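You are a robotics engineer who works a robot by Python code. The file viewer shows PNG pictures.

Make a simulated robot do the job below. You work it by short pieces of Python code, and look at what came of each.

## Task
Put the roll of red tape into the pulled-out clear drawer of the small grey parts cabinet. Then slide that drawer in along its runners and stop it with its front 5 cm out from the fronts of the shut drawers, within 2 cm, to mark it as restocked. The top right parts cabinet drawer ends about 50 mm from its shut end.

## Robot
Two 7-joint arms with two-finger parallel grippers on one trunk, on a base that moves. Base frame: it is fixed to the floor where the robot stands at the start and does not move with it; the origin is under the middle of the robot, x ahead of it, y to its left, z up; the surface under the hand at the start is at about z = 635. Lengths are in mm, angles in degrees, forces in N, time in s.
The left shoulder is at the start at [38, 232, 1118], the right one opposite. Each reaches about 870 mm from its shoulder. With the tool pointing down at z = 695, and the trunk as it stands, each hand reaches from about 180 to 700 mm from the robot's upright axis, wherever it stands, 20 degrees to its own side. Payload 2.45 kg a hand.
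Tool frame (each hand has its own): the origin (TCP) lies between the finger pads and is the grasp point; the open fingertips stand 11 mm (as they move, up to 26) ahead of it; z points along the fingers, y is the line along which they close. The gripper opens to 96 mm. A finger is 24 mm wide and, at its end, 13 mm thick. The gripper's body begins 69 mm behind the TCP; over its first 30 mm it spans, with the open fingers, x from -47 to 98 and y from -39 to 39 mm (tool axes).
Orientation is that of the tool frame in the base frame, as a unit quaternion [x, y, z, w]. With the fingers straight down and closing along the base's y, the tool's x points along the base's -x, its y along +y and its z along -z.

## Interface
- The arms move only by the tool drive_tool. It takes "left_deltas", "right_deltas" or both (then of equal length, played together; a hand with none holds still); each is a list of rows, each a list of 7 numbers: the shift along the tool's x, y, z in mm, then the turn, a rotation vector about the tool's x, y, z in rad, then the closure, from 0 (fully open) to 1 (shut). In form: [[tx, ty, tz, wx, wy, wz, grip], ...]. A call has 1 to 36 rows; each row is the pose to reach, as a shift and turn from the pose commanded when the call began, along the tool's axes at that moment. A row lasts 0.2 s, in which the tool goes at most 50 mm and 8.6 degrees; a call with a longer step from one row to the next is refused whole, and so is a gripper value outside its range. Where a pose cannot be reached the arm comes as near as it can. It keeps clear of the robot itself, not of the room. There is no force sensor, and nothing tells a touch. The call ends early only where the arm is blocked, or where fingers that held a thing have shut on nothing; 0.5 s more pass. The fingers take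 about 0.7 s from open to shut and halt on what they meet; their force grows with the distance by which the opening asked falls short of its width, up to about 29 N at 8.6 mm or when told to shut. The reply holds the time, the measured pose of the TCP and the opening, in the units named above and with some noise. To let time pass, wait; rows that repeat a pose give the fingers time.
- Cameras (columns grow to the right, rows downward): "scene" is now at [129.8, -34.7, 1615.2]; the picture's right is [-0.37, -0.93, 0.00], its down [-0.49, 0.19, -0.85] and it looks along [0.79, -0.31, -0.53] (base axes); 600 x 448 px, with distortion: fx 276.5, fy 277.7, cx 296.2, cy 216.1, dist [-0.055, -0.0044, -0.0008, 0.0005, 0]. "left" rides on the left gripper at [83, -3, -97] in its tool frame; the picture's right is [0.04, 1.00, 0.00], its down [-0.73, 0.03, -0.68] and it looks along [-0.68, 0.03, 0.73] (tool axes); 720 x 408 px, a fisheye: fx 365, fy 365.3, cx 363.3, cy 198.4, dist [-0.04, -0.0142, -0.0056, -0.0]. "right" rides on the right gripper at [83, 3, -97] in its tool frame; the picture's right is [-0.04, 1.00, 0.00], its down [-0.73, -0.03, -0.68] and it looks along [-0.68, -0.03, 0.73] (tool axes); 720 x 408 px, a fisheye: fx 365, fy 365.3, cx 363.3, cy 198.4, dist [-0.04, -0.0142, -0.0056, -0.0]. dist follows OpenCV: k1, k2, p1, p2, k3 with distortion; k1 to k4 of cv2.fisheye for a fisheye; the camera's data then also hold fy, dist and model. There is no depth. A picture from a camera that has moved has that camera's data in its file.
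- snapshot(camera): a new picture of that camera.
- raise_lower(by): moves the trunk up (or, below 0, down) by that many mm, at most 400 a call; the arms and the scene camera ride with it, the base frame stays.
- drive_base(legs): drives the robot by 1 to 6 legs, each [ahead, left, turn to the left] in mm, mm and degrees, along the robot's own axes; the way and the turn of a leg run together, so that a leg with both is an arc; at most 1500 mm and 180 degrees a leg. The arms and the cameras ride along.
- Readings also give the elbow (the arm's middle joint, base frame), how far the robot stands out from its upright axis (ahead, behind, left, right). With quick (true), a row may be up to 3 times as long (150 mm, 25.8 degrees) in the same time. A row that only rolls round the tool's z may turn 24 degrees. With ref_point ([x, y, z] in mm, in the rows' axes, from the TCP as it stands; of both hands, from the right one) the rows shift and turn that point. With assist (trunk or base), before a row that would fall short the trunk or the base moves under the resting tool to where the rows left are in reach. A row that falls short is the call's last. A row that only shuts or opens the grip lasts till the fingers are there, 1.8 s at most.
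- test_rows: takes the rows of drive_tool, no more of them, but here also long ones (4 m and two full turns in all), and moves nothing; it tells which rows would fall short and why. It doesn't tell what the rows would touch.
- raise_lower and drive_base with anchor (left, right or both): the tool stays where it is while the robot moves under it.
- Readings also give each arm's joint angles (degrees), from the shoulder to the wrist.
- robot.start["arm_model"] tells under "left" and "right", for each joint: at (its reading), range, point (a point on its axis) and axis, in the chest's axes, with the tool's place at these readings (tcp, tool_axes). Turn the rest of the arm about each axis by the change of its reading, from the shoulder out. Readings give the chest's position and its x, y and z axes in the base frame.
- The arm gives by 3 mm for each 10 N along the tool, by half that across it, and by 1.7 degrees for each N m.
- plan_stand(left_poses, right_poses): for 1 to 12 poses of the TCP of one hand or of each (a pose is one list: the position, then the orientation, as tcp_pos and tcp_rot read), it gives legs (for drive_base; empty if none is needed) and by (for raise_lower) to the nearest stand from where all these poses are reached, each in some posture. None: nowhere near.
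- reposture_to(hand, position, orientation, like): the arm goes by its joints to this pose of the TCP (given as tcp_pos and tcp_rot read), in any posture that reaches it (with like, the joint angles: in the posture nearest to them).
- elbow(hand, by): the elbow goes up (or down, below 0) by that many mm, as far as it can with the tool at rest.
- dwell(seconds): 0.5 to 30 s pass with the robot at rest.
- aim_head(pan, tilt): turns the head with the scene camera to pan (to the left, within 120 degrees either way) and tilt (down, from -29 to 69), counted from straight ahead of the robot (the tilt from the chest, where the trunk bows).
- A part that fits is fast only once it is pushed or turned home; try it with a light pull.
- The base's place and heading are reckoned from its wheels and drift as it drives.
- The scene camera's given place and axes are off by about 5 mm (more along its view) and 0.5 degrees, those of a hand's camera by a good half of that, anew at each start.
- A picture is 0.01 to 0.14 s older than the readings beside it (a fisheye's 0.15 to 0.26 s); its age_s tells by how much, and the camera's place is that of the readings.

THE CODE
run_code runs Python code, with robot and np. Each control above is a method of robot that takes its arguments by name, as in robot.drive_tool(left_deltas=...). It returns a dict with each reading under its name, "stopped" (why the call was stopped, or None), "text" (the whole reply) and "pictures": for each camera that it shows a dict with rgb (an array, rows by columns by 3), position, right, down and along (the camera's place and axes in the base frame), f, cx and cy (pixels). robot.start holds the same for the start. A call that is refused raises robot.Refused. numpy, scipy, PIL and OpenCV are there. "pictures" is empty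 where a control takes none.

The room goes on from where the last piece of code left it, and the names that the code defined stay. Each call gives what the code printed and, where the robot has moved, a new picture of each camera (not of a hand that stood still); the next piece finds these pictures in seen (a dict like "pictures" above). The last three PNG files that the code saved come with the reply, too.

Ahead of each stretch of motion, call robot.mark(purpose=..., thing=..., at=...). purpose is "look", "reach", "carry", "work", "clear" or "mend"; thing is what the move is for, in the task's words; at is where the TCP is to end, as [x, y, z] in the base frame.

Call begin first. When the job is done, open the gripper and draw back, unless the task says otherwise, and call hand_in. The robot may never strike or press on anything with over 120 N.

Request:
begin()

```text
The code runs in /workdir/runs/start0.
time: 0.0
left_tcp_pos: [472.8, 216.5, 1044.1]
left_tcp_rot: [-0.001, 1.0, 0.001, -0.001]
left_finger_gap: 96.1
left_joint angles: [91.4, 44.2, -61.9, 105.0, 94.1, -115.3, 61.1]
left_elbow: [301.7, 452.1, 1114.1]
right_tcp_pos: [557.8, -284.8, 1038.9]
right_tcp_rot: [0.0, 1.0, 0.0, -0.002]
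right_finger_gap: 96.0
right_joint angles: [98.3, 44.3, -72.6, 83.6, -89.9, 109.7, -140.3]
right_elbow: [304.9, -452.7, 1142.9]
trunk travel left (down, up): [-286.0, 280.0]
robot x, y, heading: [-2.1, -2.1, 0.1]
stands out: [611.0, 312.0, 531.0, 528.0]
chest position: [23.5, -0.2, 1119.1]
chest axes: [[0.9957, 0.0, -0.0925], [0.0, 1.0, 0.0003], [0.0925, -0.0003, 0.9957]]
head pan, tilt: [-21.6, 31.5]
at 0 s; pictures: scene, right, left
```

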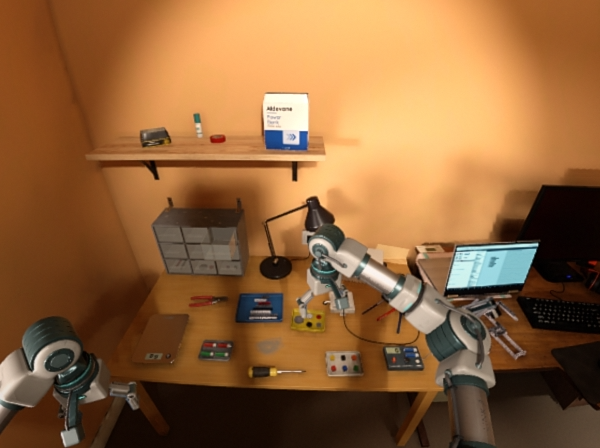

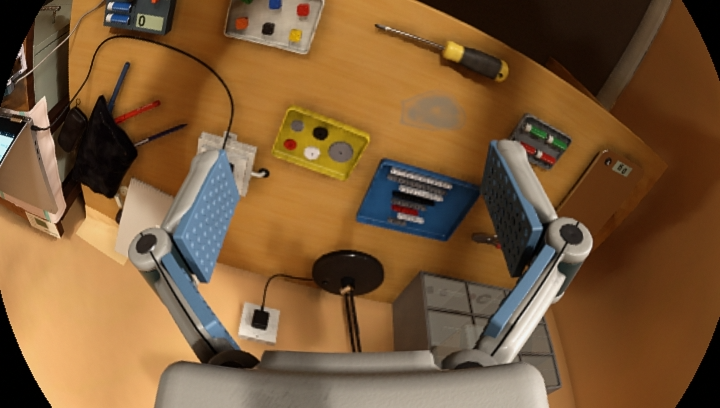

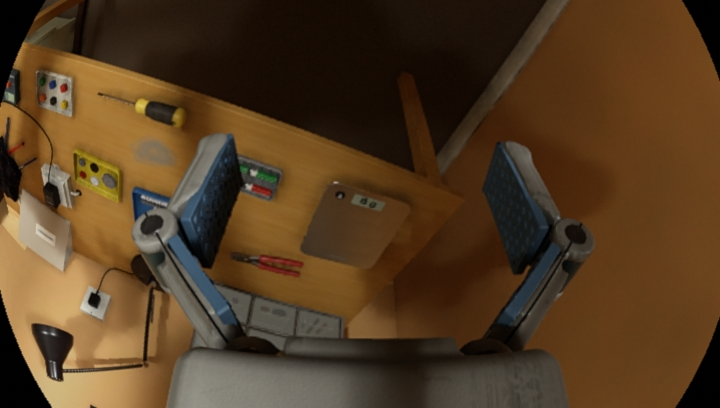

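```python
from PIL import Image
import cv2
S=robot.start
print(S.keys())
for k,v in S.items():
    if k not in('pictures',): print(k,v)
for k,p in S['pictures'].items():
    print(k,{a:b for a,b in p.items() if a!='rgb'})
def crop(p,box,s,name):
    im=Image.fromarray(np.asarray(p['rgb']).astype(np.uint8)).crop(box)
    im=im.resize((int(im.width*s),int(im.height*s)),Image.BICUBIC); im.save(name)
p=S['pictures']['scene']
crop(p,(130,180,290,300),7,'a.png')
crop(p,(120,90,280,190),7,'b.png')
```

```text
dict_keys(['stopped', 'text', 'time', 'left_tcp_pos', 'left_tcp_rot', 'left_finger_gap', 'left_joint angles', 'left_elbow', 'right_tcp_pos', 'right_tcp_rot', 'right_finger_gap', 'right_joint angles', 'right_elbow', 'trunk travel left (down, up)', 'robot x, y, heading', 'stands out', 'chest position', 'chest axes', 'head pan, tilt', 'pictures', 'arm_model'])
stopped None
text time: 0.0
left_tcp_pos: [472.8, 216.5, 1044.1]
left_tcp_rot: [-0.001, 1.0, 0.001, -0.001]
left_finger_gap: 96.1
left_joint angles: [91.4, 44.2, -61.9, 105.0, 94.1, -115.3, 61.1]
left_elbow: [301.7, 452.1, 1114.1]
right_tcp_pos: [557.8, -284.8, 1038.9]
right_tcp_rot: [0.0, 1.0, 0.0, -0.002]
right_finger_gap: 96.0
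right_joint angles: [98.3, 44.3, -72.6, 83.6, -89.9, 109.7, -140.3]
right_elbow: [304.9, -452.7, 1142.9]
trunk travel left (down, up): [-286.0, 280.0]
robot x, y, heading: [-2.1, -2.1, 0.1]
stands out: [611.0, 312.0, 531.0, 528.0]
chest position: [23.5, -0.2, 1119.1]
chest axes: [[0.9957, 0.0, -0.0925], [0.0, 1.0, 0.0003], [0.0925, -0.0003, 0.9957]]
head pan, tilt: [-21.6, 31.5]
time 0.0
left_tcp_pos [472.8, 216.5, 1044.1]
left_tcp_rot [-0.001, 1.0, 0.001, -0.001]
left_finger_gap 96.1
left_joint angles [91.4, 44.2, -61.9, 105.0, 94.1, -115.3, 61.1]
left_elbow [301.7, 452.1, 1114.1]
right_tcp_pos [557.8, -284.8, 1038.9]
right_tcp_rot [0.0, 1.0, 0.0, -0.002]
right_finger_gap 96.0
right_joint angles [98.3, 44.3, -72.6, 83.6, -89.9, 109.7, -140.3]
right_elbow [304.9, -452.7, 1142.9]
trunk travel left (down, up) [-286.0, 280.0]
robot x, y, heading [-2.1, -2.1, 0.1]
stands out [611.0, 312.0, 531.0, 528.0]
chest position [23.5, -0.2, 1119.1]
chest axes [[0.9957, 0.0, -0.0925], [0.0, 1.0, 0.0003], [0.0925, -0.0003, 0.9957]]
head pan, tilt [-21.6, 31.5]
arm_model {'left': {'at': [91.41, 44.16, -61.87, 105.01, 94.15, -115.27, 61.11], 'range': [[-66.0, 170.0], [-23.0, 147.0], [-147.0, 147.0], [2.0, 144.0], [-164.0, 164.0], [-115.0, 115.0], [-172.0, 172.0]], 'point': [[14.6, 161.7, 0.9], [14.6, 232.7, 0.8], [88.5, 304.4, 3.0], [279.0, 452.5, 22.9], [344.7, 387.8, 74.7], [429.6, 217.3, 175.4], [434.9, 217.3, 120.7]], 'axis': [[0.0, -1.0, 0.0003], [-0.0294, 0.0003, 0.9996], [-0.7171, -0.6967, -0.0209], [0.3542, -0.3384, -0.8718], [-0.3941, 0.7914, -0.4673], [-0.8715, -0.4833, -0.0835], [-0.0957, 0.0007, 0.9954]], 'slides': [False, False, False, False, False, False, False], 'tcp': [449.4, 217.2, -30.2], 'tool_axes': [[-0.9954, -0.0001, -0.0957], [-0.0001, 1.0, -0.0007], [0.0957, -0.0007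, -0.9954]]}, 'right': {'at': [98.31, 44.32, -72.59, 83.6, -89.94, 109.7, -140.35], 'range': [[-66.0, 170.0], [-23.0, 147.0], [-147.0, 147.0], [2.0, 144.0], [-164.0, 164.0], [-115.0, 115.0], [-172.0, 172.0]], 'point': [[14.6, -161.1, 0.9], [14.6, -232.1, 1.0], [87.5, -304.0, 12.0], [276.1, -451.1, 49.7], [365.3, -413.6, 92.6], [513.8, -284.2, 179.8], [519.1, -284.3, 125.1]], 'axis': [[0.0, -1.0, 0.0003], [0.1493, -0.0003, -0.9888], [0.7075, -0.6986, 0.107], [-0.3492, -0.2139, 0.9123], [0.6895, 0.6007, 0.4047], [-0.6349, 0.7701, -0.0614], [0.0957, -0.0004, -0.9954]], 'slides': [False, False, False, False, False, False, False], 'tcp': [533.6, -284.3, -25.8], 'tool_axes': [[-0.9954, 0.0003, -0.0957], [0.0004, 1.0, -0.0004], [0.0957, -0.0004, -0.9954]]}}
scene {'position': array([ 129.8,  -34.7, 1615.2]), 'right': array([-0.3689, -0.9295,  0.0015]), 'down': array([-0.49  ,  0.1931, -0.8501]), 'along': array([ 0.7898, -0.3143, -0.5267]), 'f': 276.5, 'cx': 296.2, 'cy': 216.1, 'fy': 277.7, 'dist': array([-0.055 , -0.0044, -0.0008,  0.0005,  0.    ]), 'model': 'radial', 'age_s': 0.013}
right {'position': array([ 475.2, -282.1, 1137.8]), 'right': array([ 4.090e-02,  9.992e-01, -9.000e-04]), 'down': array([ 0.7356, -0.0295,  0.6767]), 'along': array([ 0.6761, -0.0283, -0.7362]), 'f': 365.0, 'cx': 363.3, 'cy': 198.4, 'fy': 365.3, 'dist': array([-0.04  , -0.0142, -0.0056, -0.    ]), 'model': 'fisheye', 'age_s': 0.197}
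left {'position': array([ 390.5,  213.2, 1141.4]), 'right': array([-4.070e-02,  9.992e-01,  7.000e-04]), 'down': array([0.7342, 0.0294, 0.6784]), 'along': array([ 0.6777,  0.0281, -0.7348]), 'f': 365.0, 'cx': 363.3, 'cy': 198.4, 'fy': 365.3, 'dist': array([-0.04  , -0.0142, -0.0056, -0.    ]), 'model': 'fisheye', 'age_s': 0.226}
at 0 s; pictures: a.png, b.png
```

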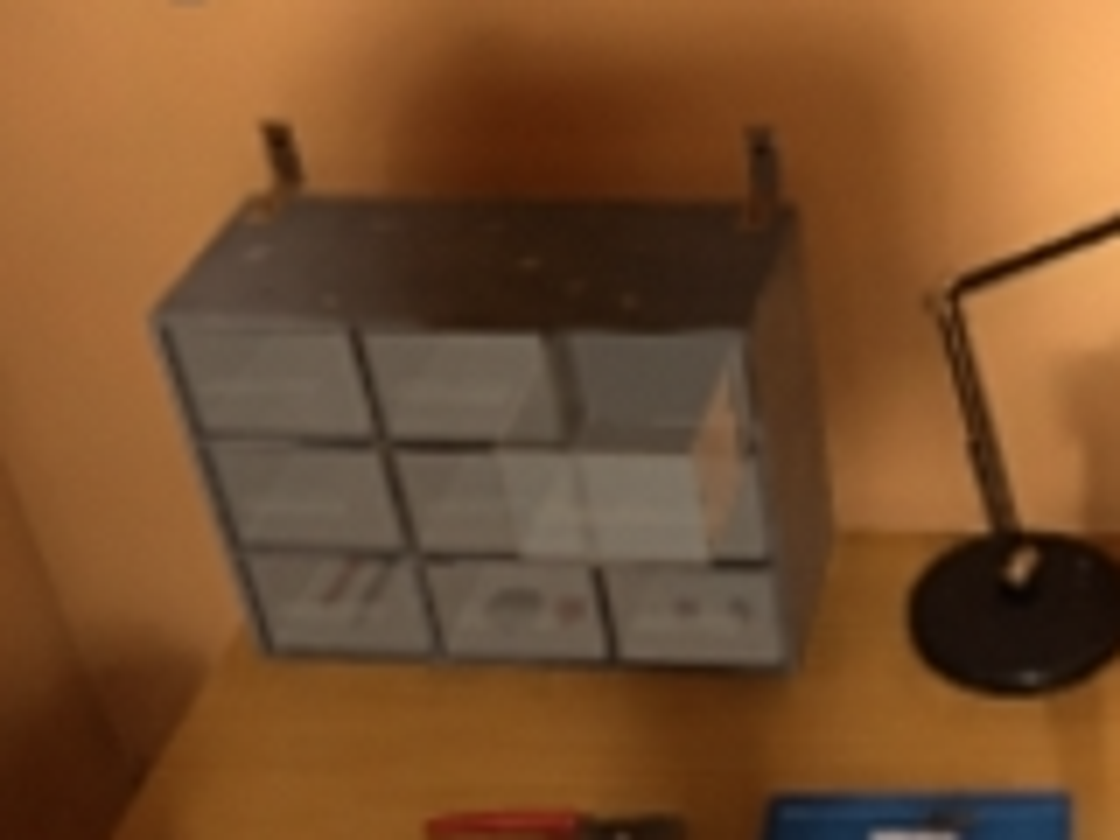

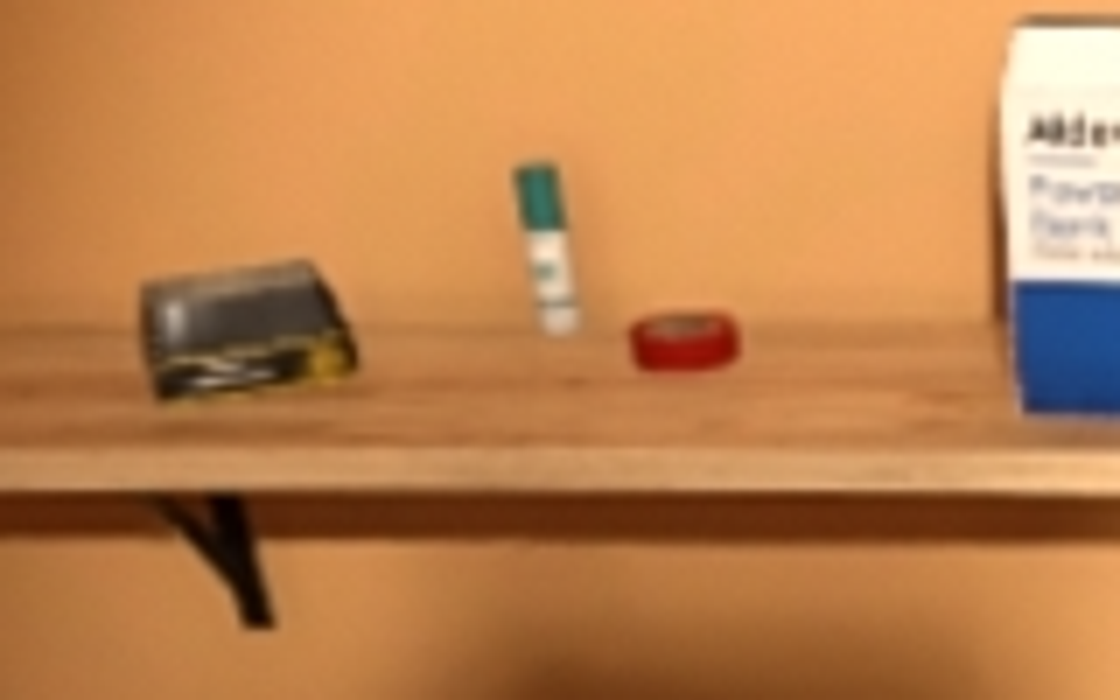

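```python
from scipy.spatial.transform import Rotation as Ro
def K(p): return np.array([[p['f'],0,p['cx']],[0,p.get('fy',p['f']),p['cy']],[0,0,1.]])
def Rc(p):
    M=np.stack([p['right'],p['down'],p['along']],1).astype(float)
    u,s,vt=np.linalg.svd(M); return u@vt
def ray(p,uv):
    pt=np.array(uv,float).reshape(1,1,2)
    if p['model']=='fisheye': n=cv2.fisheye.undistortPoints(pt,K(p),np.array(p['dist'],float))[0,0]
    else: n=cv2.undistortPointsIter(pt,K(p),np.array(p['dist'],float),None,None,(3,100,1e-9))[0,0]
    d=Rc(p)@np.array([n[0],n[1],1.]); return np.array(p['position'],float),d/np.linalg.norm(d)
def proj(p,X):
    X=np.atleast_2d(np.array(X,float)); c=(X-p['position'])@Rc(p)
    if p['model']=='fisheye': return cv2.fisheye.projectPoints(c.reshape(-1,1,3),np.zeros(3),np.zeros(3),K(p),np.array(p['dist'],float))[0][:,0]
    return cv2.projectPoints(c.reshape(-1,1,3),np.zeros(3),np.zeros(3),K(p),np.array(p['dist'],float))[0][:,0]
def onz(p,uv,z):
    o,d=ray(p,uv); return o+d*(z-o[2])/d[2]
def onpl(p,uv,n,c):
    o,d=ray(p,uv); n=np.array(n,float); return o+d*(c-n@o)/(n@d)
def tri(*obs):
    A=np.zeros((3,3));b=np.zeros(3);rs=[]
    for p,uv in obs:
        o,d=ray(p,uv);M=np.eye(3)-np.outer(d,d);A+=M;b+=M@o;rs.append((o,M))
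    X=np.linalg.solve(A,b); return X,[float(np.linalg.norm(M@(X-o))) for o,M in rs]
np.set_printoptions(precision=1,suppress=True)
P0=S['pictures'];sc,rr,ll=P0['scene'],P0['right'],P0['left']
crop(sc,(100,270,420,410),4,'a.png')
crop(rr,(340,0,720,408),3,'b.png')
crop(ll,(60,60,480,380),3,'c.png')
for uv in [(105,380),(440,391),(168,274),(244,275),(249,256),(164,271)]:
    print(uv,onz(sc,uv,635))
```

```text
(105, 380) [826.3 416.9 635. ]
(440, 391) [ 370.6 -659.3  635. ]
(168, 274) [1320.7  193.4  635. ]
(244, 275) [1175.2 -168.6  635. ]
(249, 256) [1310.5 -226.8  635. ]
(164, 271) [1351.6  213.   635. ]
at 0 s; pictures: a.png, b.png, c.png
```

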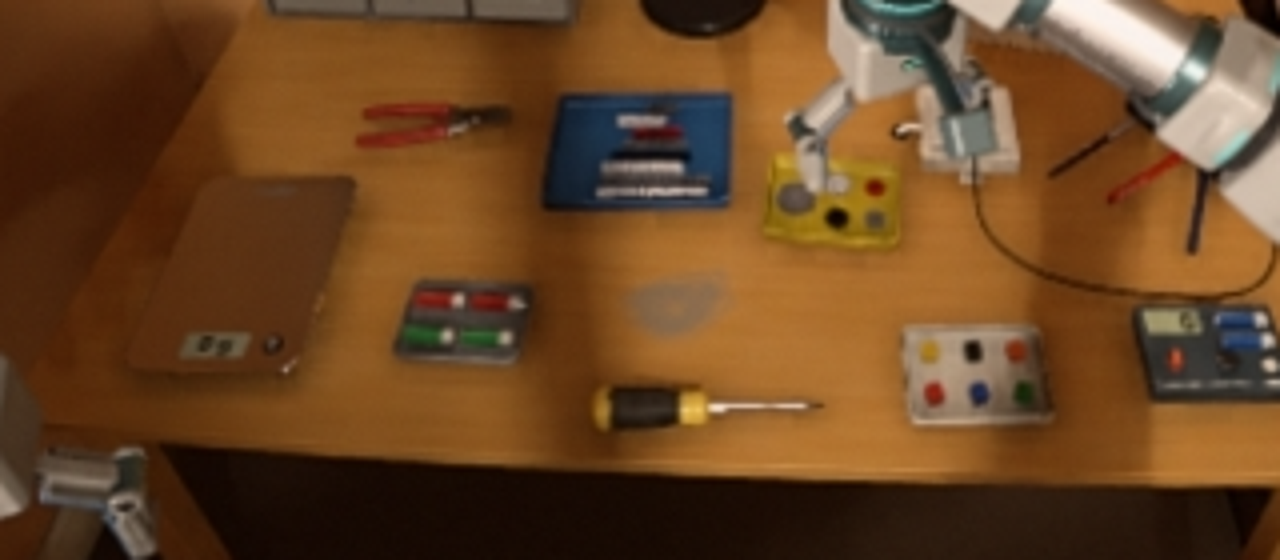

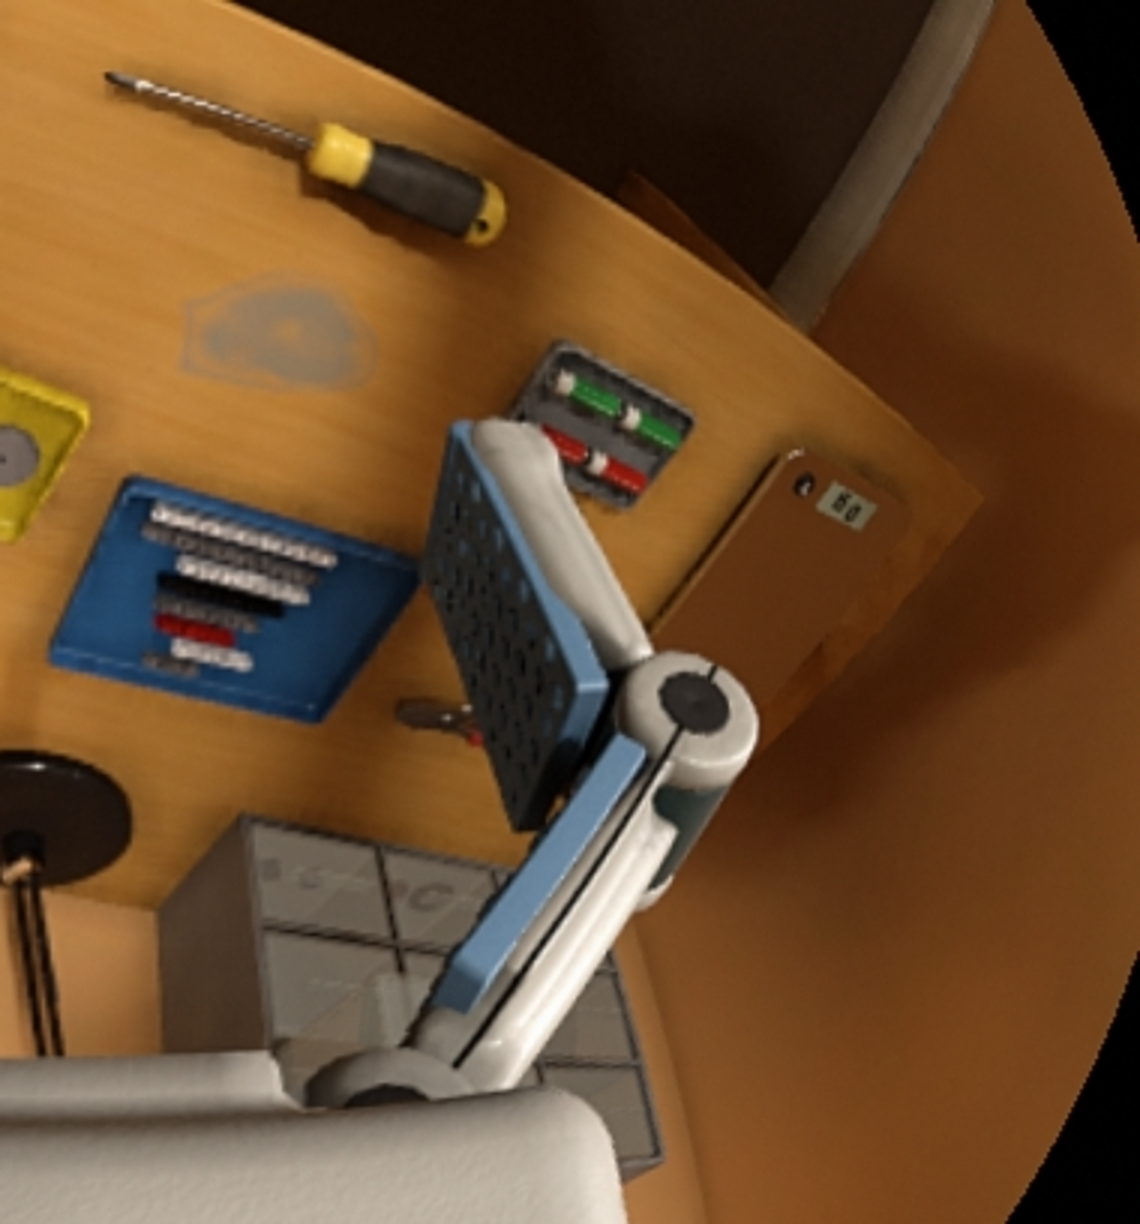

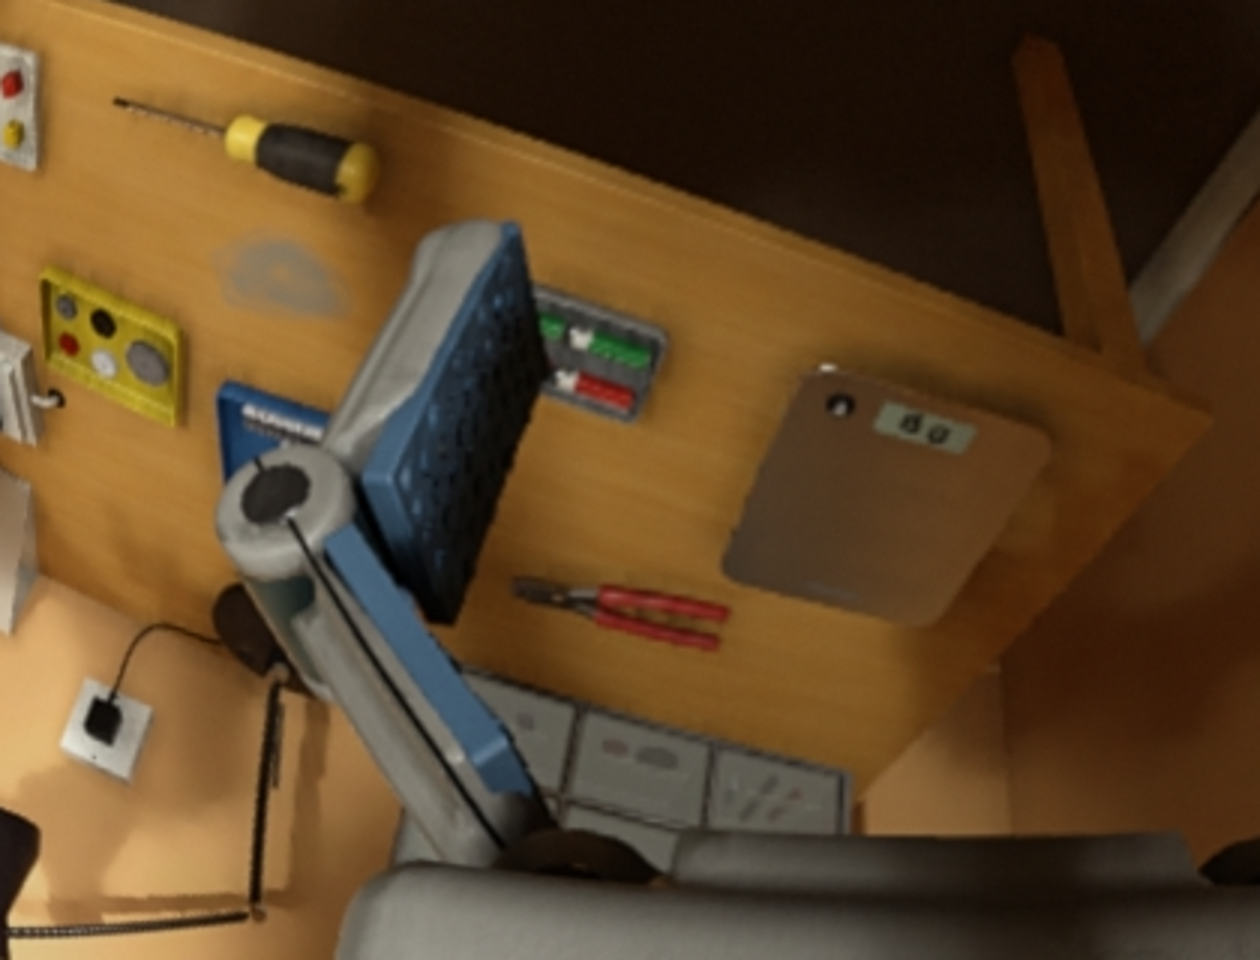

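```python
A=lambda x,y:(100+x/4-.5,270+y/4-.5)
B=lambda x,y:(340+x/3-.5,y/3-.5)
C=lambda x,y:(60+x/3-.5,60+y/3-.5)
D=lambda x,y:(130+x/7-.5,180+y/7-.5)
E=lambda x,y:(120+x/7-.5,90+y/7-.5)
print('sd tip',tri((sc,A(823,406)),(rr,B(106,77)),(ll,C(114,101))))
print('stain',tri((sc,A(676,303)),(rr,B(290,331)),(ll,C(285,272))))
print('scale btn',tri((sc,A(273,344)),(rr,B(805,485)),(ll,C(840,406))))
print('plier',tri((sc,A(512,116)),(rr,B(396,712)),(ll,C(514,587))))
print('desk corner',tri((rr,B(984,492)),(ll,C(1214,417))))
print('cab BR',tri((sc,D(795,672)),(rr,B(243,814))))
print('cab BL',tri((sc,D(262,660)),(ll,C(852,770))))
print('cab TL',tri((sc,D(152,316)),(rr,B(663,1160))))
print('cab back BR',tri((sc,D(836,535)),(rr,B(157,910))))
print('cab div 1',tri((sc,D(440,657)),(ll,C(712,743))))
print('cab div 2',tri((sc,D(612,660)),(ll,C(581,708)),(rr,B(380,846))))
```

```text
sd tip (array([ 610.1, -267.9,  639.6]), [6.044253801111248, 4.364740235055615, 2.4697437130317765])
stain (array([ 756.4, -175.1,  630.1]), [6.7562036860028325, 2.898982931039896, 4.312825400116744])
scale btn (array([840. , 191.5, 649.9]), [4.1365765026228685, 1.9435886210427744, 3.9596940628649833])
plier (array([1053.3,  -70.2,  636.1]), [6.473750200147763, 4.560791798339161, 3.201441886876865])
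desk corner (array([857.3, 431.8, 628.5]), [1.0286740131337258, 1.028674013133722])
cab BR (array([1206.8, -169.1,  607.7]), [3.4652945220882656, 3.4652945220881857])
cab BL (array([1323.9,  196.6,  633. ]), [2.746617413821778, 2.746617413821668])
cab TL (array([1344.9,  196.6,  926.1]), [4.867332524137585, 4.867332524137382])
cab back BR (array([1344.4, -235.6,  613.1]), [5.937531959428123, 5.937531959428057])
cab div 1 (array([1260.7,   70.6,  647.8]), [4.668618295157279, 4.668618295157356])
cab div 2 (array([1233.3,  -49.5,  633.7]), [7.513850694285052, 4.27924903923511, 3.5799880722781823])
at 0 s; pictures: none, as the robot has not moved
```

```python
th=np.radians(-22)
U=np.array([np.cos(th),np.sin(th),0]);V=np.array([-np.sin(th),np.cos(th),0]);Z=np.array([0,0,1.])
W=np.stack([U,V,Z])
uv_=lambda X:W@np.array(X)
print('desk front')
for p,q in [(sc,A(50,423)),(sc,A(600,468)),(sc,A(1200,476)),(rr,B(240,2)),(rr,B(600,195)),(rr,B(984,492)),(ll,C(1214,417)),(ll,C(600,180)),(ll,C(100,30))]: print(uv_(onz(p,q,635)))
print('desk back')
for p,q in [(sc,D(870,533)),(rr,B(100,898)),(ll,C(100,605)),(ll,C(180,645))]: print(uv_(onz(p,q,635)))
print('cab bottom')
for p,q in [(sc,D(795,672)),(rr,B(243,814)),(sc,D(262,660)),(ll,C(852,770)),(ll,C(581,706))]: print(uv_(onz(p,q,635)))
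print('left wall floor')
for p,q in [(ll,C(1135,290)),(ll,C(1258,115)),(rr,B(770,290)),(rr,B(930,10))]: print(uv_(onz(p,q,0)))
for uw in (1300,1320):
    print('shelf back',[uv_(onpl(sc,E(x,325),U,uw)) for x in (50,450,900)])
print('cab top',[uv_(onpl(sc,q,U,1152)) for q in (D(152,316),D(752,322),D(570,335),D(565,445),D(760,450))])
for zs in (1290,1305,1320):
    print(zs,'shelf front',[uv_(onz(sc,E(x,450),zs)) for x in (50,600,1100)])
    print(' tape front bottom',uv_(onz(sc,E(686,372),zs)),'top c',uv_(onz(sc,E(685,325),zs+19)),uv_(onz(sc,E(629,327),zs+19)),uv_(onz(sc,E(740,325),zs+19)),'glue',uv_(onz(sc,E(562,333),zs)),'box',uv_(onz(sc,E(1020,414),zs)))
for z in (900,915):
    print('drawer front top',[uv_(onz(sc,q,z)) for q in (D(497,447),D(695,456))])
```

```text
desk front
[628.7 679.5 635. ]
[610.5 178.  635. ]
[ 603.3 -335.   635. ]
[610.9  20.3 635. ]
[619.8 235.9 635. ]
[632.7 712.8 635. ]
[627.5 715.8 635. ]
[617.7 309.2 635. ]
[620.2 -40.8 635. ]
desk back
[1303.4  254.8  635. ]
[1307.5  214.3  635. ]
[1300.1 -125.   635. ]
[1310.6  -19.2  635. ]
cab bottom
[1149.2  288.   635. ]
[1154.4  276.4  635. ]
[1153.5  680.2  635. ]
[1147.5  673.6  635. ]
[1155.7  411.   635. ]
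left wall floor
[916.7 952.4   0. ]
[624.5 954.5   0. ]
[697.  955.7   0. ]
[181.6 969.3   0. ]
shelf back [array([1300. ,  757.7, 1294.5]), array([1300. ,  503.7, 1290.8]), array([1300. ,  227.1, 1289. ])]
shelf back [array([1320. ,  770.4, 1289. ]), array([1320. ,  512.1, 1285.3]), array([1320. ,  230.8, 1283.4])]
cab top [array([1152. ,  676.2,  935.1]), array([1152. ,  285.3,  933.6]), array([1152. ,  404. ,  922.8]), array([1152. ,  421.9,  834.7]), array([1152. ,  291.5,  832. ])]
1290 shelf front [array([1080.5,  638.4, 1290. ]), array([1072.8,  344.3, 1290. ]), array([1071.6,   90.5, 1290. ])]
 tape front bottom [1203.5  333.3 1290. ] top c [1230.5  338.1 1309. ] [1227.2  369.6 1309. ] [1229.9  306.2 1309. ] glue [1283.3  429.1 1290. ] box [1128.1  136.6 1290. ]
1305 shelf front [array([1036.8,  609.7, 1305. ]), array([1029.4,  329.2, 1305. ]), array([1028.3,   87.1, 1305. ])]
 tape front bottom [1154.1  318.7 1305. ] top c [1176.8  322.3 1324. ] [1173.6  352.3 1324. ] [1176.1  292.  1324. ] glue [1230.2  410.  1305. ] box [1082.2  131.  1305. ]
1320 shelf front [array([ 993.1,  581. , 1320. ]), array([ 986.1,  314.1, 1320. ]), array([ 985. ,   83.7, 1320. ])]
 tape front bottom [1104.8  304.1 1320. ] top c [1123.   306.6 1339. ] [1120.  335. 1339.] [1122.4  277.8 1339. ] glue [1177.2  391.  1320. ] box [1036.3  125.5 1320. ]
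drawer front top [array([1064.2,  429.3,  900. ]), array([1057.1,  306. ,  900. ])]
drawer front top [array([1044.7,  420.6,  915. ]), array([1037.7,  299.9,  915. ])]
at 0 s; pictures: none, as the robot has not moved
```

```python
th=np.radians(-23)
U=np.array([np.cos(th),np.sin(th),0]);V=np.array([-np.sin(th),np.cos(th),0]);Z=np.array([0,0,1.])
W=np.stack([U,V,Z])
def uv_(X): return W@np.array(X,float)
def xy_(q): return W.T@np.array(q,float)
def toolR(pitch,yaw=0,camup=True):
    # pitch below horizontal; yaw to left from U
    p=np.radians(pitch);y=np.radians(yaw)
    h=np.cos(y)*U+np.sin(y)*V
    z=np.cos(p)*h-np.sin(p)*Z
    x=np.sin(p)*h+np.cos(p)*Z
    if not camup: x=-x
    return np.stack([x,np.cross(z,x),z],1)
def pose(q,R): return list(xy_(q))+list(Ro.from_matrix(R).as_quat())
tape=uv_(onz(sc,E(685,325),1309)); print(tape)
dr=uv_(onz(sc,D(596,451),922)); print(dr)
for pit in (15,30,45,60,75):
  for cu in (True,False):
    for h in ('left','right'):
        r=robot.plan_stand(**{h+'_poses':[pose([tape[0],tape[1],1303],toolR(pit,0,cu))]})
        print(pit,cu,h,r['text'] if r else None)
```

```text
[1224.4  359.5 1309. ]
[1026.2  374.6  922. ]
15 True left legs: [[450.0, -150.0, 0.0], [0.0, 0.0, -30.0]]
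by: 100.0
15 True right legs: [[525.0, 75.0, 0.0], [0.0, 0.0, 15.0]]
by: 0.0
15 False left legs: [[450.0, -150.0, 0.0], [0.0, 0.0, -30.0]]
by: 100.0
15 False right legs: [[525.0, 75.0, 0.0], [0.0, 0.0, 15.0]]
by: 0.0
30 True left legs: [[525.0, -75.0, 0.0], [0.0, 0.0, -30.0]]
by: 100.0
30 True right legs: [[600.0, 225.0, 0.0]]
by: 100.0
30 False left legs: [[525.0, -75.0, 0.0], [0.0, 0.0, -30.0]]
by: 100.0
30 False right legs: [[600.0, 225.0, 0.0]]
by: 100.0
45 True left legs: [[525.0, -75.0, 0.0], [0.0, 0.0, -30.0]]
by: 200.0
45 True right legs: [[600.0, 150.0, 0.0], [0.0, 0.0, 15.0]]
by: 100.0
45 False left legs: [[525.0, -75.0, 0.0], [0.0, 0.0, -30.0]]
by: 200.0
45 False right legs: [[600.0, 150.0, 0.0], [0.0, 0.0, 15.0]]
by: 100.0
60 True left legs: [[525.0, -75.0, 0.0], [0.0, 0.0, -60.0]]
by: 100.0
60 True right legs: [[600.0, 150.0, 0.0], [0.0, 0.0, 15.0]]
by: 200.0
60 False left legs: [[525.0, -75.0, 0.0], [0.0, 0.0, -60.0]]
by: 100.0
60 False right legs: [[600.0, 150.0, 0.0], [0.0, 0.0, 15.0]]
by: 200.0
75 True left legs: [[525.0, -75.0, 0.0], [0.0, 0.0, -60.0]]
by: 200.0
75 True right legs: [[600.0, 150.0, 0.0], [0.0, 0.0, 30.0]]
by: 200.0
75 False left legs: [[525.0, -75.0, 0.0], [0.0, 0.0, -60.0]]
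by: 200.0
75 False right legs: [[600.0, 150.0, 0.0], [0.0, 0.0, 30.0]]
by: 200.0
at 0 s; pictures: scene
```

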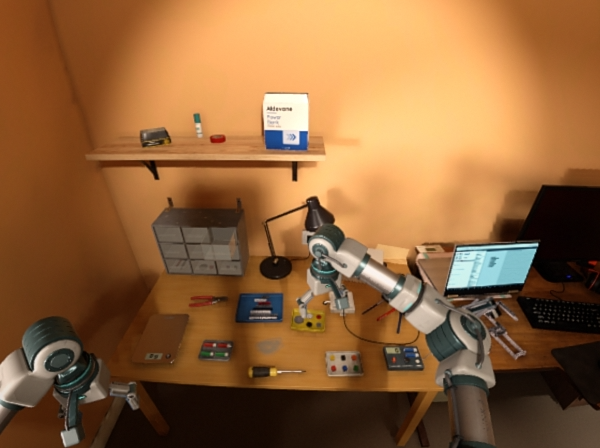

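```python
robot.mark(purpose="look",thing="room between the base and the desk",at=[472.8,216.5,1044.1])
r=robot.aim_head(pan=-10,tilt=69)
print(r['text'])
pd=r['pictures']['scene']
im=np.asarray(pd['rgb']).astype(float)/255
Image.fromarray((im**0.55*255).astype(np.uint8)).resize((1200,896),Image.BICUBIC).save('a.png')
print({a:b for a,b in pd.items() if a!='rgb'})
```

```text
time: 1.4
left_tcp_pos: [473.1, 216.7, 1043.7]
left_tcp_rot: [-0.001, 1.0, 0.001, -0.001]
left_finger_gap: 96.1
left_joint angles: [91.4, 44.1, -61.9, 104.9, 94.1, -115.3, 61.0]
left_elbow: [301.7, 452.1, 1114.1]
right_tcp_pos: [557.6, -284.5, 1038.7]
right_tcp_rot: [0.0, 1.0, 0.0, -0.002]
right_finger_gap: 96.0
right_joint angles: [98.3, 44.3, -72.6, 83.6, -89.9, 109.7, -140.3]
right_elbow: [304.9, -452.7, 1142.9]
trunk travel left (down, up): [-286.0, 280.0]
robot x, y, heading: [-2.1, -2.1, 0.1]
stands out: [611.0, 312.0, 531.0, 528.0]
chest position: [23.6, -0.2, 1119.1]
chest axes: [[0.9957, 0.0, -0.0926], [0.0, 1.0, 0.0002], [0.0926, -0.0002, 0.9957]]
head pan, tilt: [-10.0, 68.7]
Traceback (most recent call last):
  File "code6", line 5, in <module>
    pd=r['pictures']['scene']
       ~~~~~~~~~~~~~^^^^^^^^^
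KeyError: 'scene'
at 1 s; pictures: scene
```

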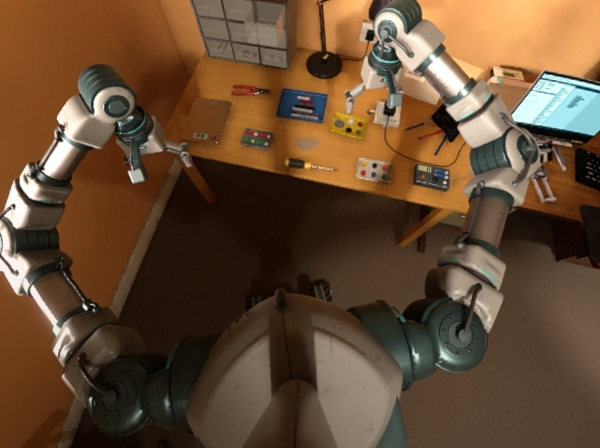

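```python
pd=seen['scene']
im=np.asarray(pd['rgb']).astype(float)/255
Image.fromarray((im**0.5*255).astype(np.uint8)).resize((1200,896),Image.BICUBIC).save('a.png')
Image.fromarray((im**0.45*255).astype(np.uint8)).crop((200,220,400,350)).resize((1200,780),Image.BICUBIC).save('b.png')
print({a:b for a,b in pd.items() if a!='rgb'})
for q in [(252,292),(322,281),(281,289)]:
    print(q,[onz(pd,q,z) for z in (50,150,300,600,900,1100)])
print('legs',uv_(onz(pd,(212,202),0)),uv_(onz(pd,(401,244),0)))
print('edge',[uv_(onz(pd,q,635)) for q in [(200,157),(300,177),(400,199)]])
print('left wall',[uv_(onz(pd,q,0)) for q in [(178,180),(120,315),(75,445)]])
```

```text
{'position': array([  99.8,  -10.4, 1564.9]), 'right': array([-0.2, -1. ,  0. ]), 'down': array([-0.9,  0.2, -0.4]), 'along': array([ 0.4, -0.1, -0.9]), 'f': 276.5, 'cx': 296.2, 'cy': 216.1, 'fy': 277.7, 'dist': array([-0.1, -0. , -0. ,  0. ,  0. ]), 'model': 'radial', 'age_s': 0.012}
(252, 292) [array([289., 195.,  50.]), array([276.5, 181.5, 150. ]), array([257.8, 161.1, 300. ]), array([220.3, 120.5, 600. ]), array([182.9,  79.8, 900. ]), array([ 157.9,   52.6, 1100. ])]
(322, 281) [array([ 281.2, -185. ,   50. ]), array([ 269.2, -173.4,  150. ]), array([ 251.3, -156.2,  300. ]), array([ 215.3, -121.6,  600. ]), array([179.4, -87. , 900. ]), array([ 155.5,  -64. , 1100. ])]
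(281, 289) [array([278.1,  39.8,  50. ]), array([266.3,  36.5, 150. ]), array([248.7,  31.5, 300. ]), array([213.4,  21.6, 600. ]), array([178. ,  11.7, 900. ]), array([ 154.5,    5. , 1100. ])]
legs [656.6 695.2   0. ] [ 651.1 -476.7    0. ]
edge [array([602.7, 537.2, 635. ]), array([603.3, 130.9, 635. ]), array([ 597.9, -251.8,  635. ])]
left wall [array([753.8, 964. ,   0. ]), array([-100.3,  977.3,    0. ]), array([-757.2,  967.8,    0. ])]
at 1 s; pictures: a.png, b.png
```

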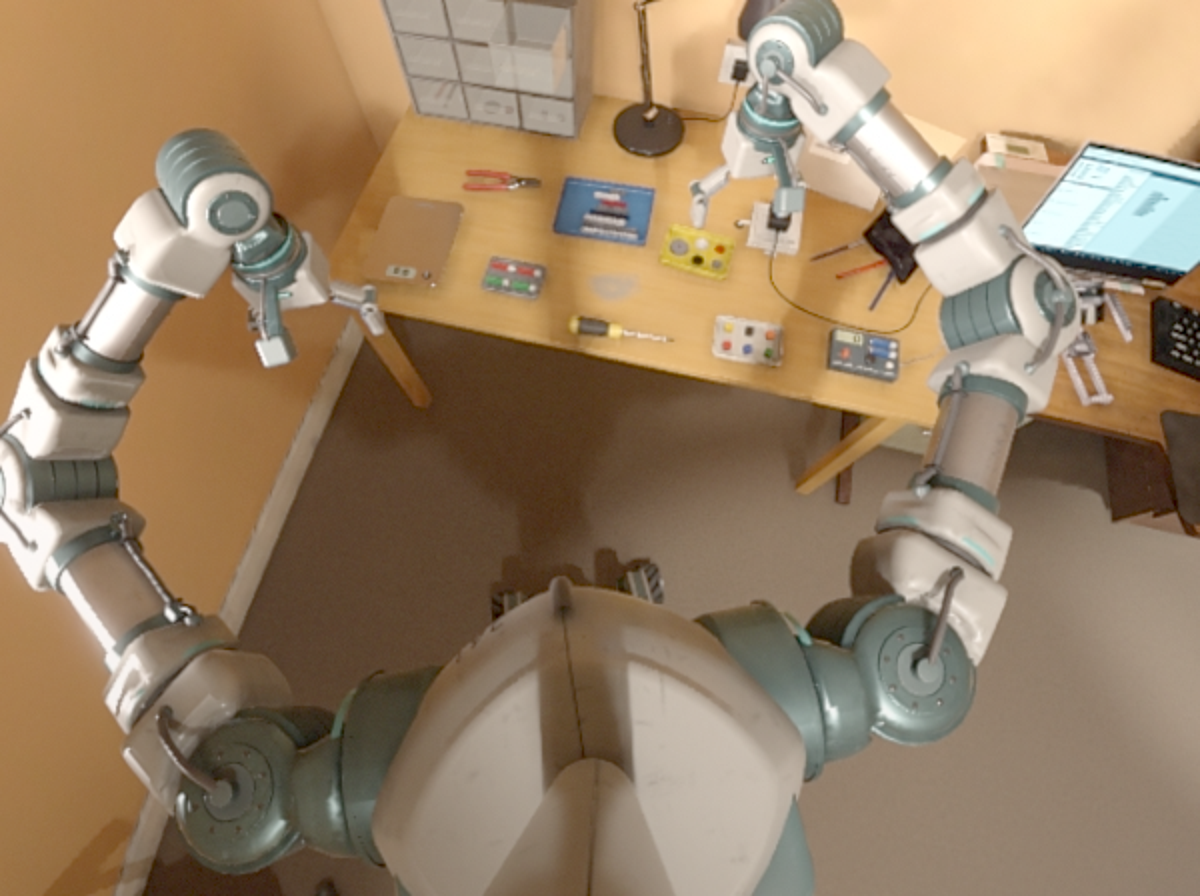

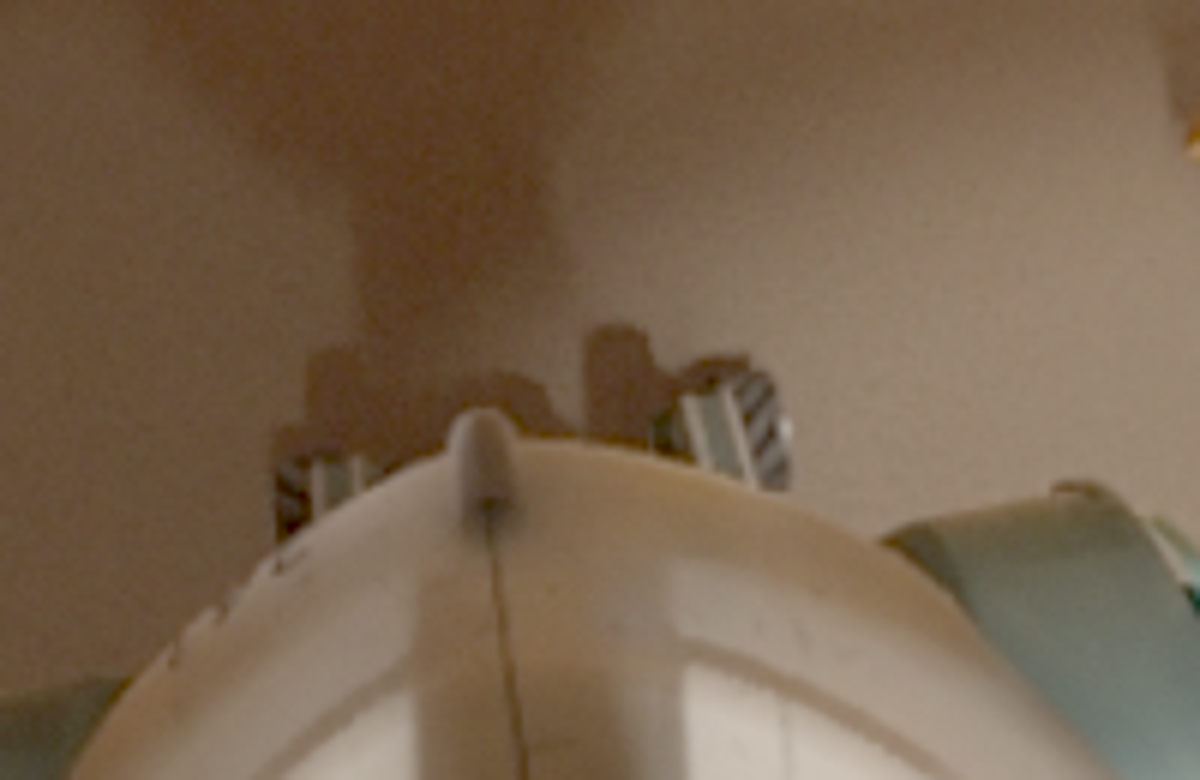

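```python
def tcam(h):
    p=dict(P0[h])
    Rt=Ro.from_quat(S[h+'_tcp_rot']).as_matrix(); t=np.array(S[h+'_tcp_pos'])
    p['position']=Rt.T@(p['position']-t)
    for k in('right','down','along'): p[k]=Rt.T@p[k]
    return p
tl=tcam('left')
crop(ll,(440,120,640,380),5,'a.png');crop(ll,(110,120,310,380),5,'b.png')
for nm,q in dict(tip_in_near=(497,143),tip_in_far=(483,185),pad_base_near=(541,229),pad_base_far=(513,273),knuckle_c=(574,234),knuckle_out=(595,238),Lknuckle_out=(133,232),Lknuckle_c=(152,225),Ltip=(232,135),Ltipfar=(243,182),pivot=(490,346),Lpivot=(250,344)).items():
    print(nm,[onpl(tl,q,[1,0,0],x) for x in (-12,12,15)])
AM=S['arm_model']
def fk(h,q):
    m=AM[h];R=np.eye(3);t=np.zeros(3);pts=[]
    for i in range(7):
        a=np.array(m['axis'][i]);p=np.array(m['point'][i]);pts.append(R@p+t)
        Ri=Ro.from_rotvec(a/np.linalg.norm(a)*np.radians(q[i]-m['at'][i])).as_matrix()
        t=R@(p-Ri@p)+t;R=R@Ri
    return R@np.array(m['tcp'])+t,R@np.array(m['tool_axes']).T,pts
m=AM['left'];P=np.array(m['point']);print(np.linalg.norm(P[3]-P[1]),np.linalg.norm(P[5]-P[3]),np.linalg.norm(P[5]-m['tcp']))
for e in (2,20,40,60,80):
    q=list(m['at']);q[3]=e;pts=fk('left',q)[2];print(e,np.linalg.norm(pts[5]-pts[1]))
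```

```text
tip_in_near [array([-12. ,  68. ,  48.9]), array([12. , 50. , 11.8]), array([15. , 47.8,  7.2])]
tip_in_far [array([-12. ,  51.3,  15.4]), array([ 12. ,  37.5, -13.2]), array([ 15. ,  35.8, -16.7])]
pad_base_near [array([-12. ,  70.6,  -9.8]), array([ 12. ,  51.9, -32. ]), array([ 15. ,  49.6, -34.7])]
pad_base_far [array([-12. ,  51.8, -30.3]), array([ 12. ,  37.9, -47.3]), array([ 15. ,  36.2, -49.4])]
knuckle_c [array([-12. ,  86.4, -12.7]), array([ 12. ,  63.7, -34.1]), array([ 15. ,  60.8, -36.8])]
knuckle_out [array([-12. ,  97.2, -15.2]), array([ 12. ,  71.8, -36. ]), array([ 15. ,  68.6, -38.6])]
Lknuckle_out [array([-12. , -89.7, -18.3]), array([ 12. , -67.7, -38.4]), array([ 15. , -64.9, -40.9])]
Lknuckle_c [array([-12. , -81.9, -13.9]), array([ 12. , -61.8, -35. ]), array([ 15. , -59.3, -37.7])]
Ltip [array([-12. , -64.3,  48.1]), array([ 12. , -48.7,  11.2]), array([ 15. , -46.8,   6.6])]
Ltipfar [array([-12. , -48.9,  12.7]), array([ 12. , -37.2, -15.2]), array([ 15. , -35.7, -18.7])]
pivot [array([-12. ,  37.7, -56.8]), array([ 12. ,  27.4, -67.1]), array([ 15. ,  26.1, -68.4])]
Lpivot [array([-12. , -31.4, -57. ]), array([ 12. , -24.2, -67.2]), array([ 15. , -23.3, -68.4])]
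344.5399976780635 318.2069295285695 206.55122851244434
2 660.901969133572
20 660.502527872688
40 641.0286869011276
60 602.1129932612496
80 544.9454046988996
at 1 s; pictures: a.png, b.png
```

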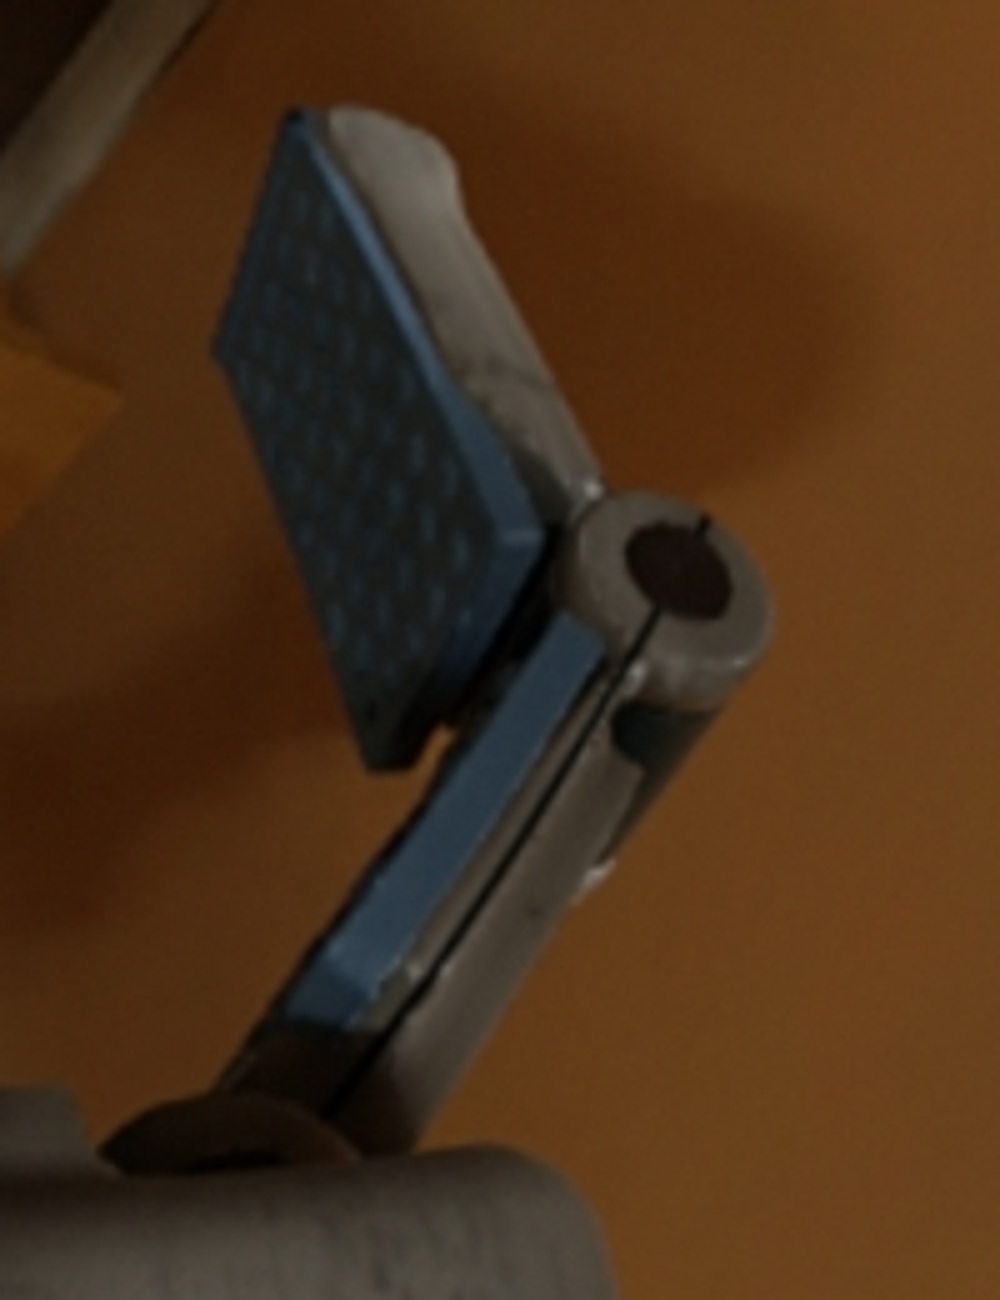

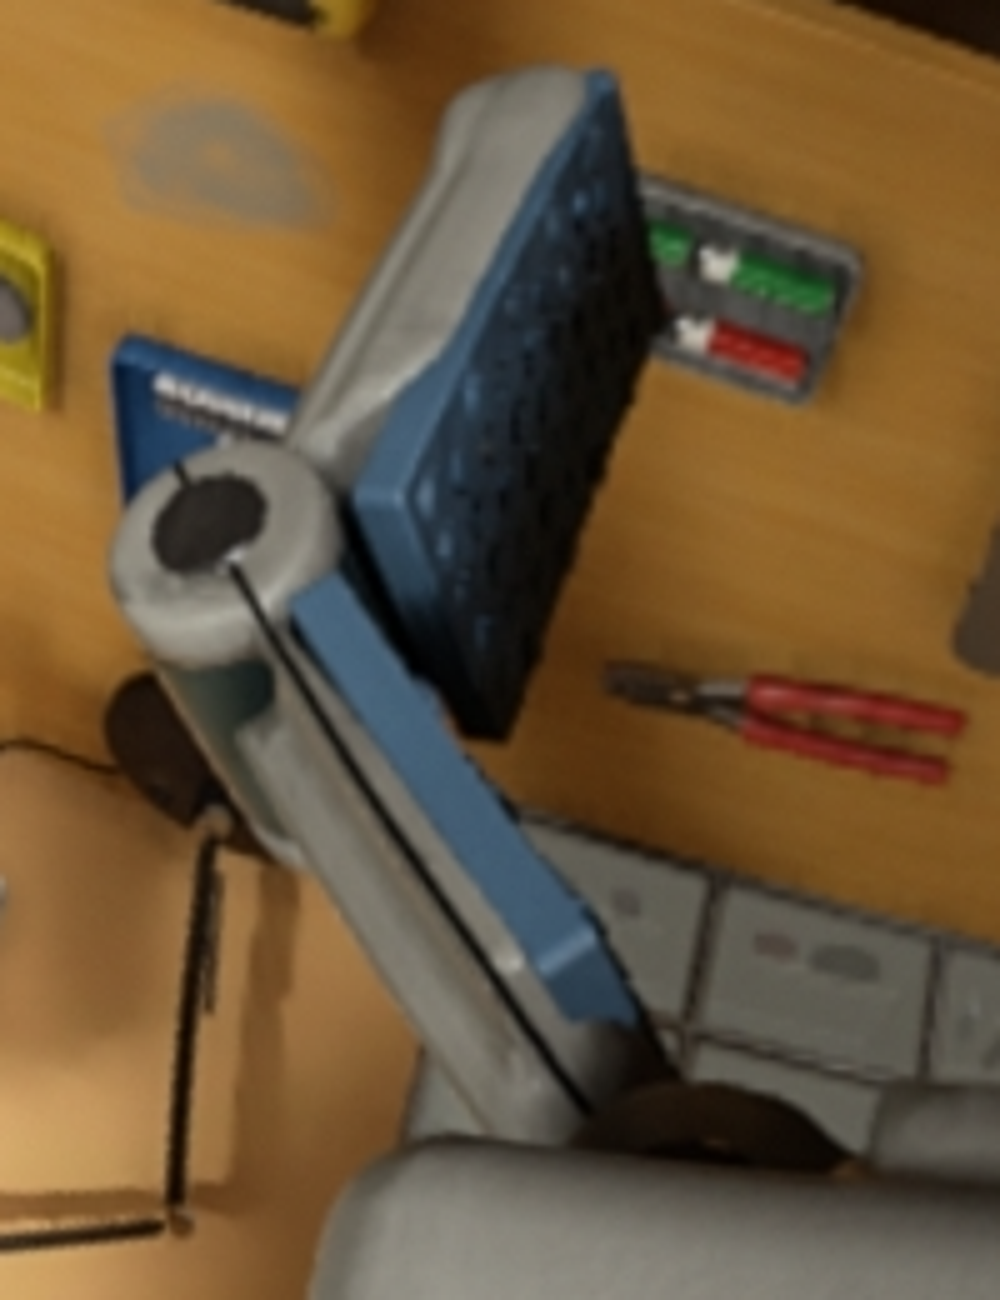

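```python
robot.mark(purpose="reach",thing="roll of red tape",at=[float(x) for x in xy_([1224,360,1314])])
r=robot.raise_lower(by=260)
print(r['text'])
```

```text
time: 5.0
left_tcp_pos: [474.5, 217.6, 1302.7]
left_tcp_rot: [-0.001, 1.0, 0.001, -0.001]
left_finger_gap: 96.1
left_joint angles: [86.8, 42.4, -62.5, 100.8, 92.3, -115.3, 58.2]
left_elbow: [291.0, 442.5, 1375.4]
right_tcp_pos: [557.9, -285.5, 1298.5]
right_tcp_rot: [0.0, 1.0, -0.001, 0.0]
right_finger_gap: 96.0
right_joint angles: [92.3, 41.5, -70.7, 78.6, -92.8, 110.5, -143.2]
right_elbow: [291.9, -436.2, 1396.4]
trunk travel left (down, up): [-546.0, 20.0]
robot x, y, heading: [-2.1, -2.1, 0.1]
stands out: [610.0, 312.0, 523.0, 516.0]
chest position: [7.0, -0.4, 1375.2]
chest axes: [[1.0, 0.0, -0.0047], [0.0, 1.0, 0.0002], [0.0047, -0.0002, 1.0]]
head pan, tilt: [-10.0, 68.7]
at 5 s; pictures: scene, right, left
```

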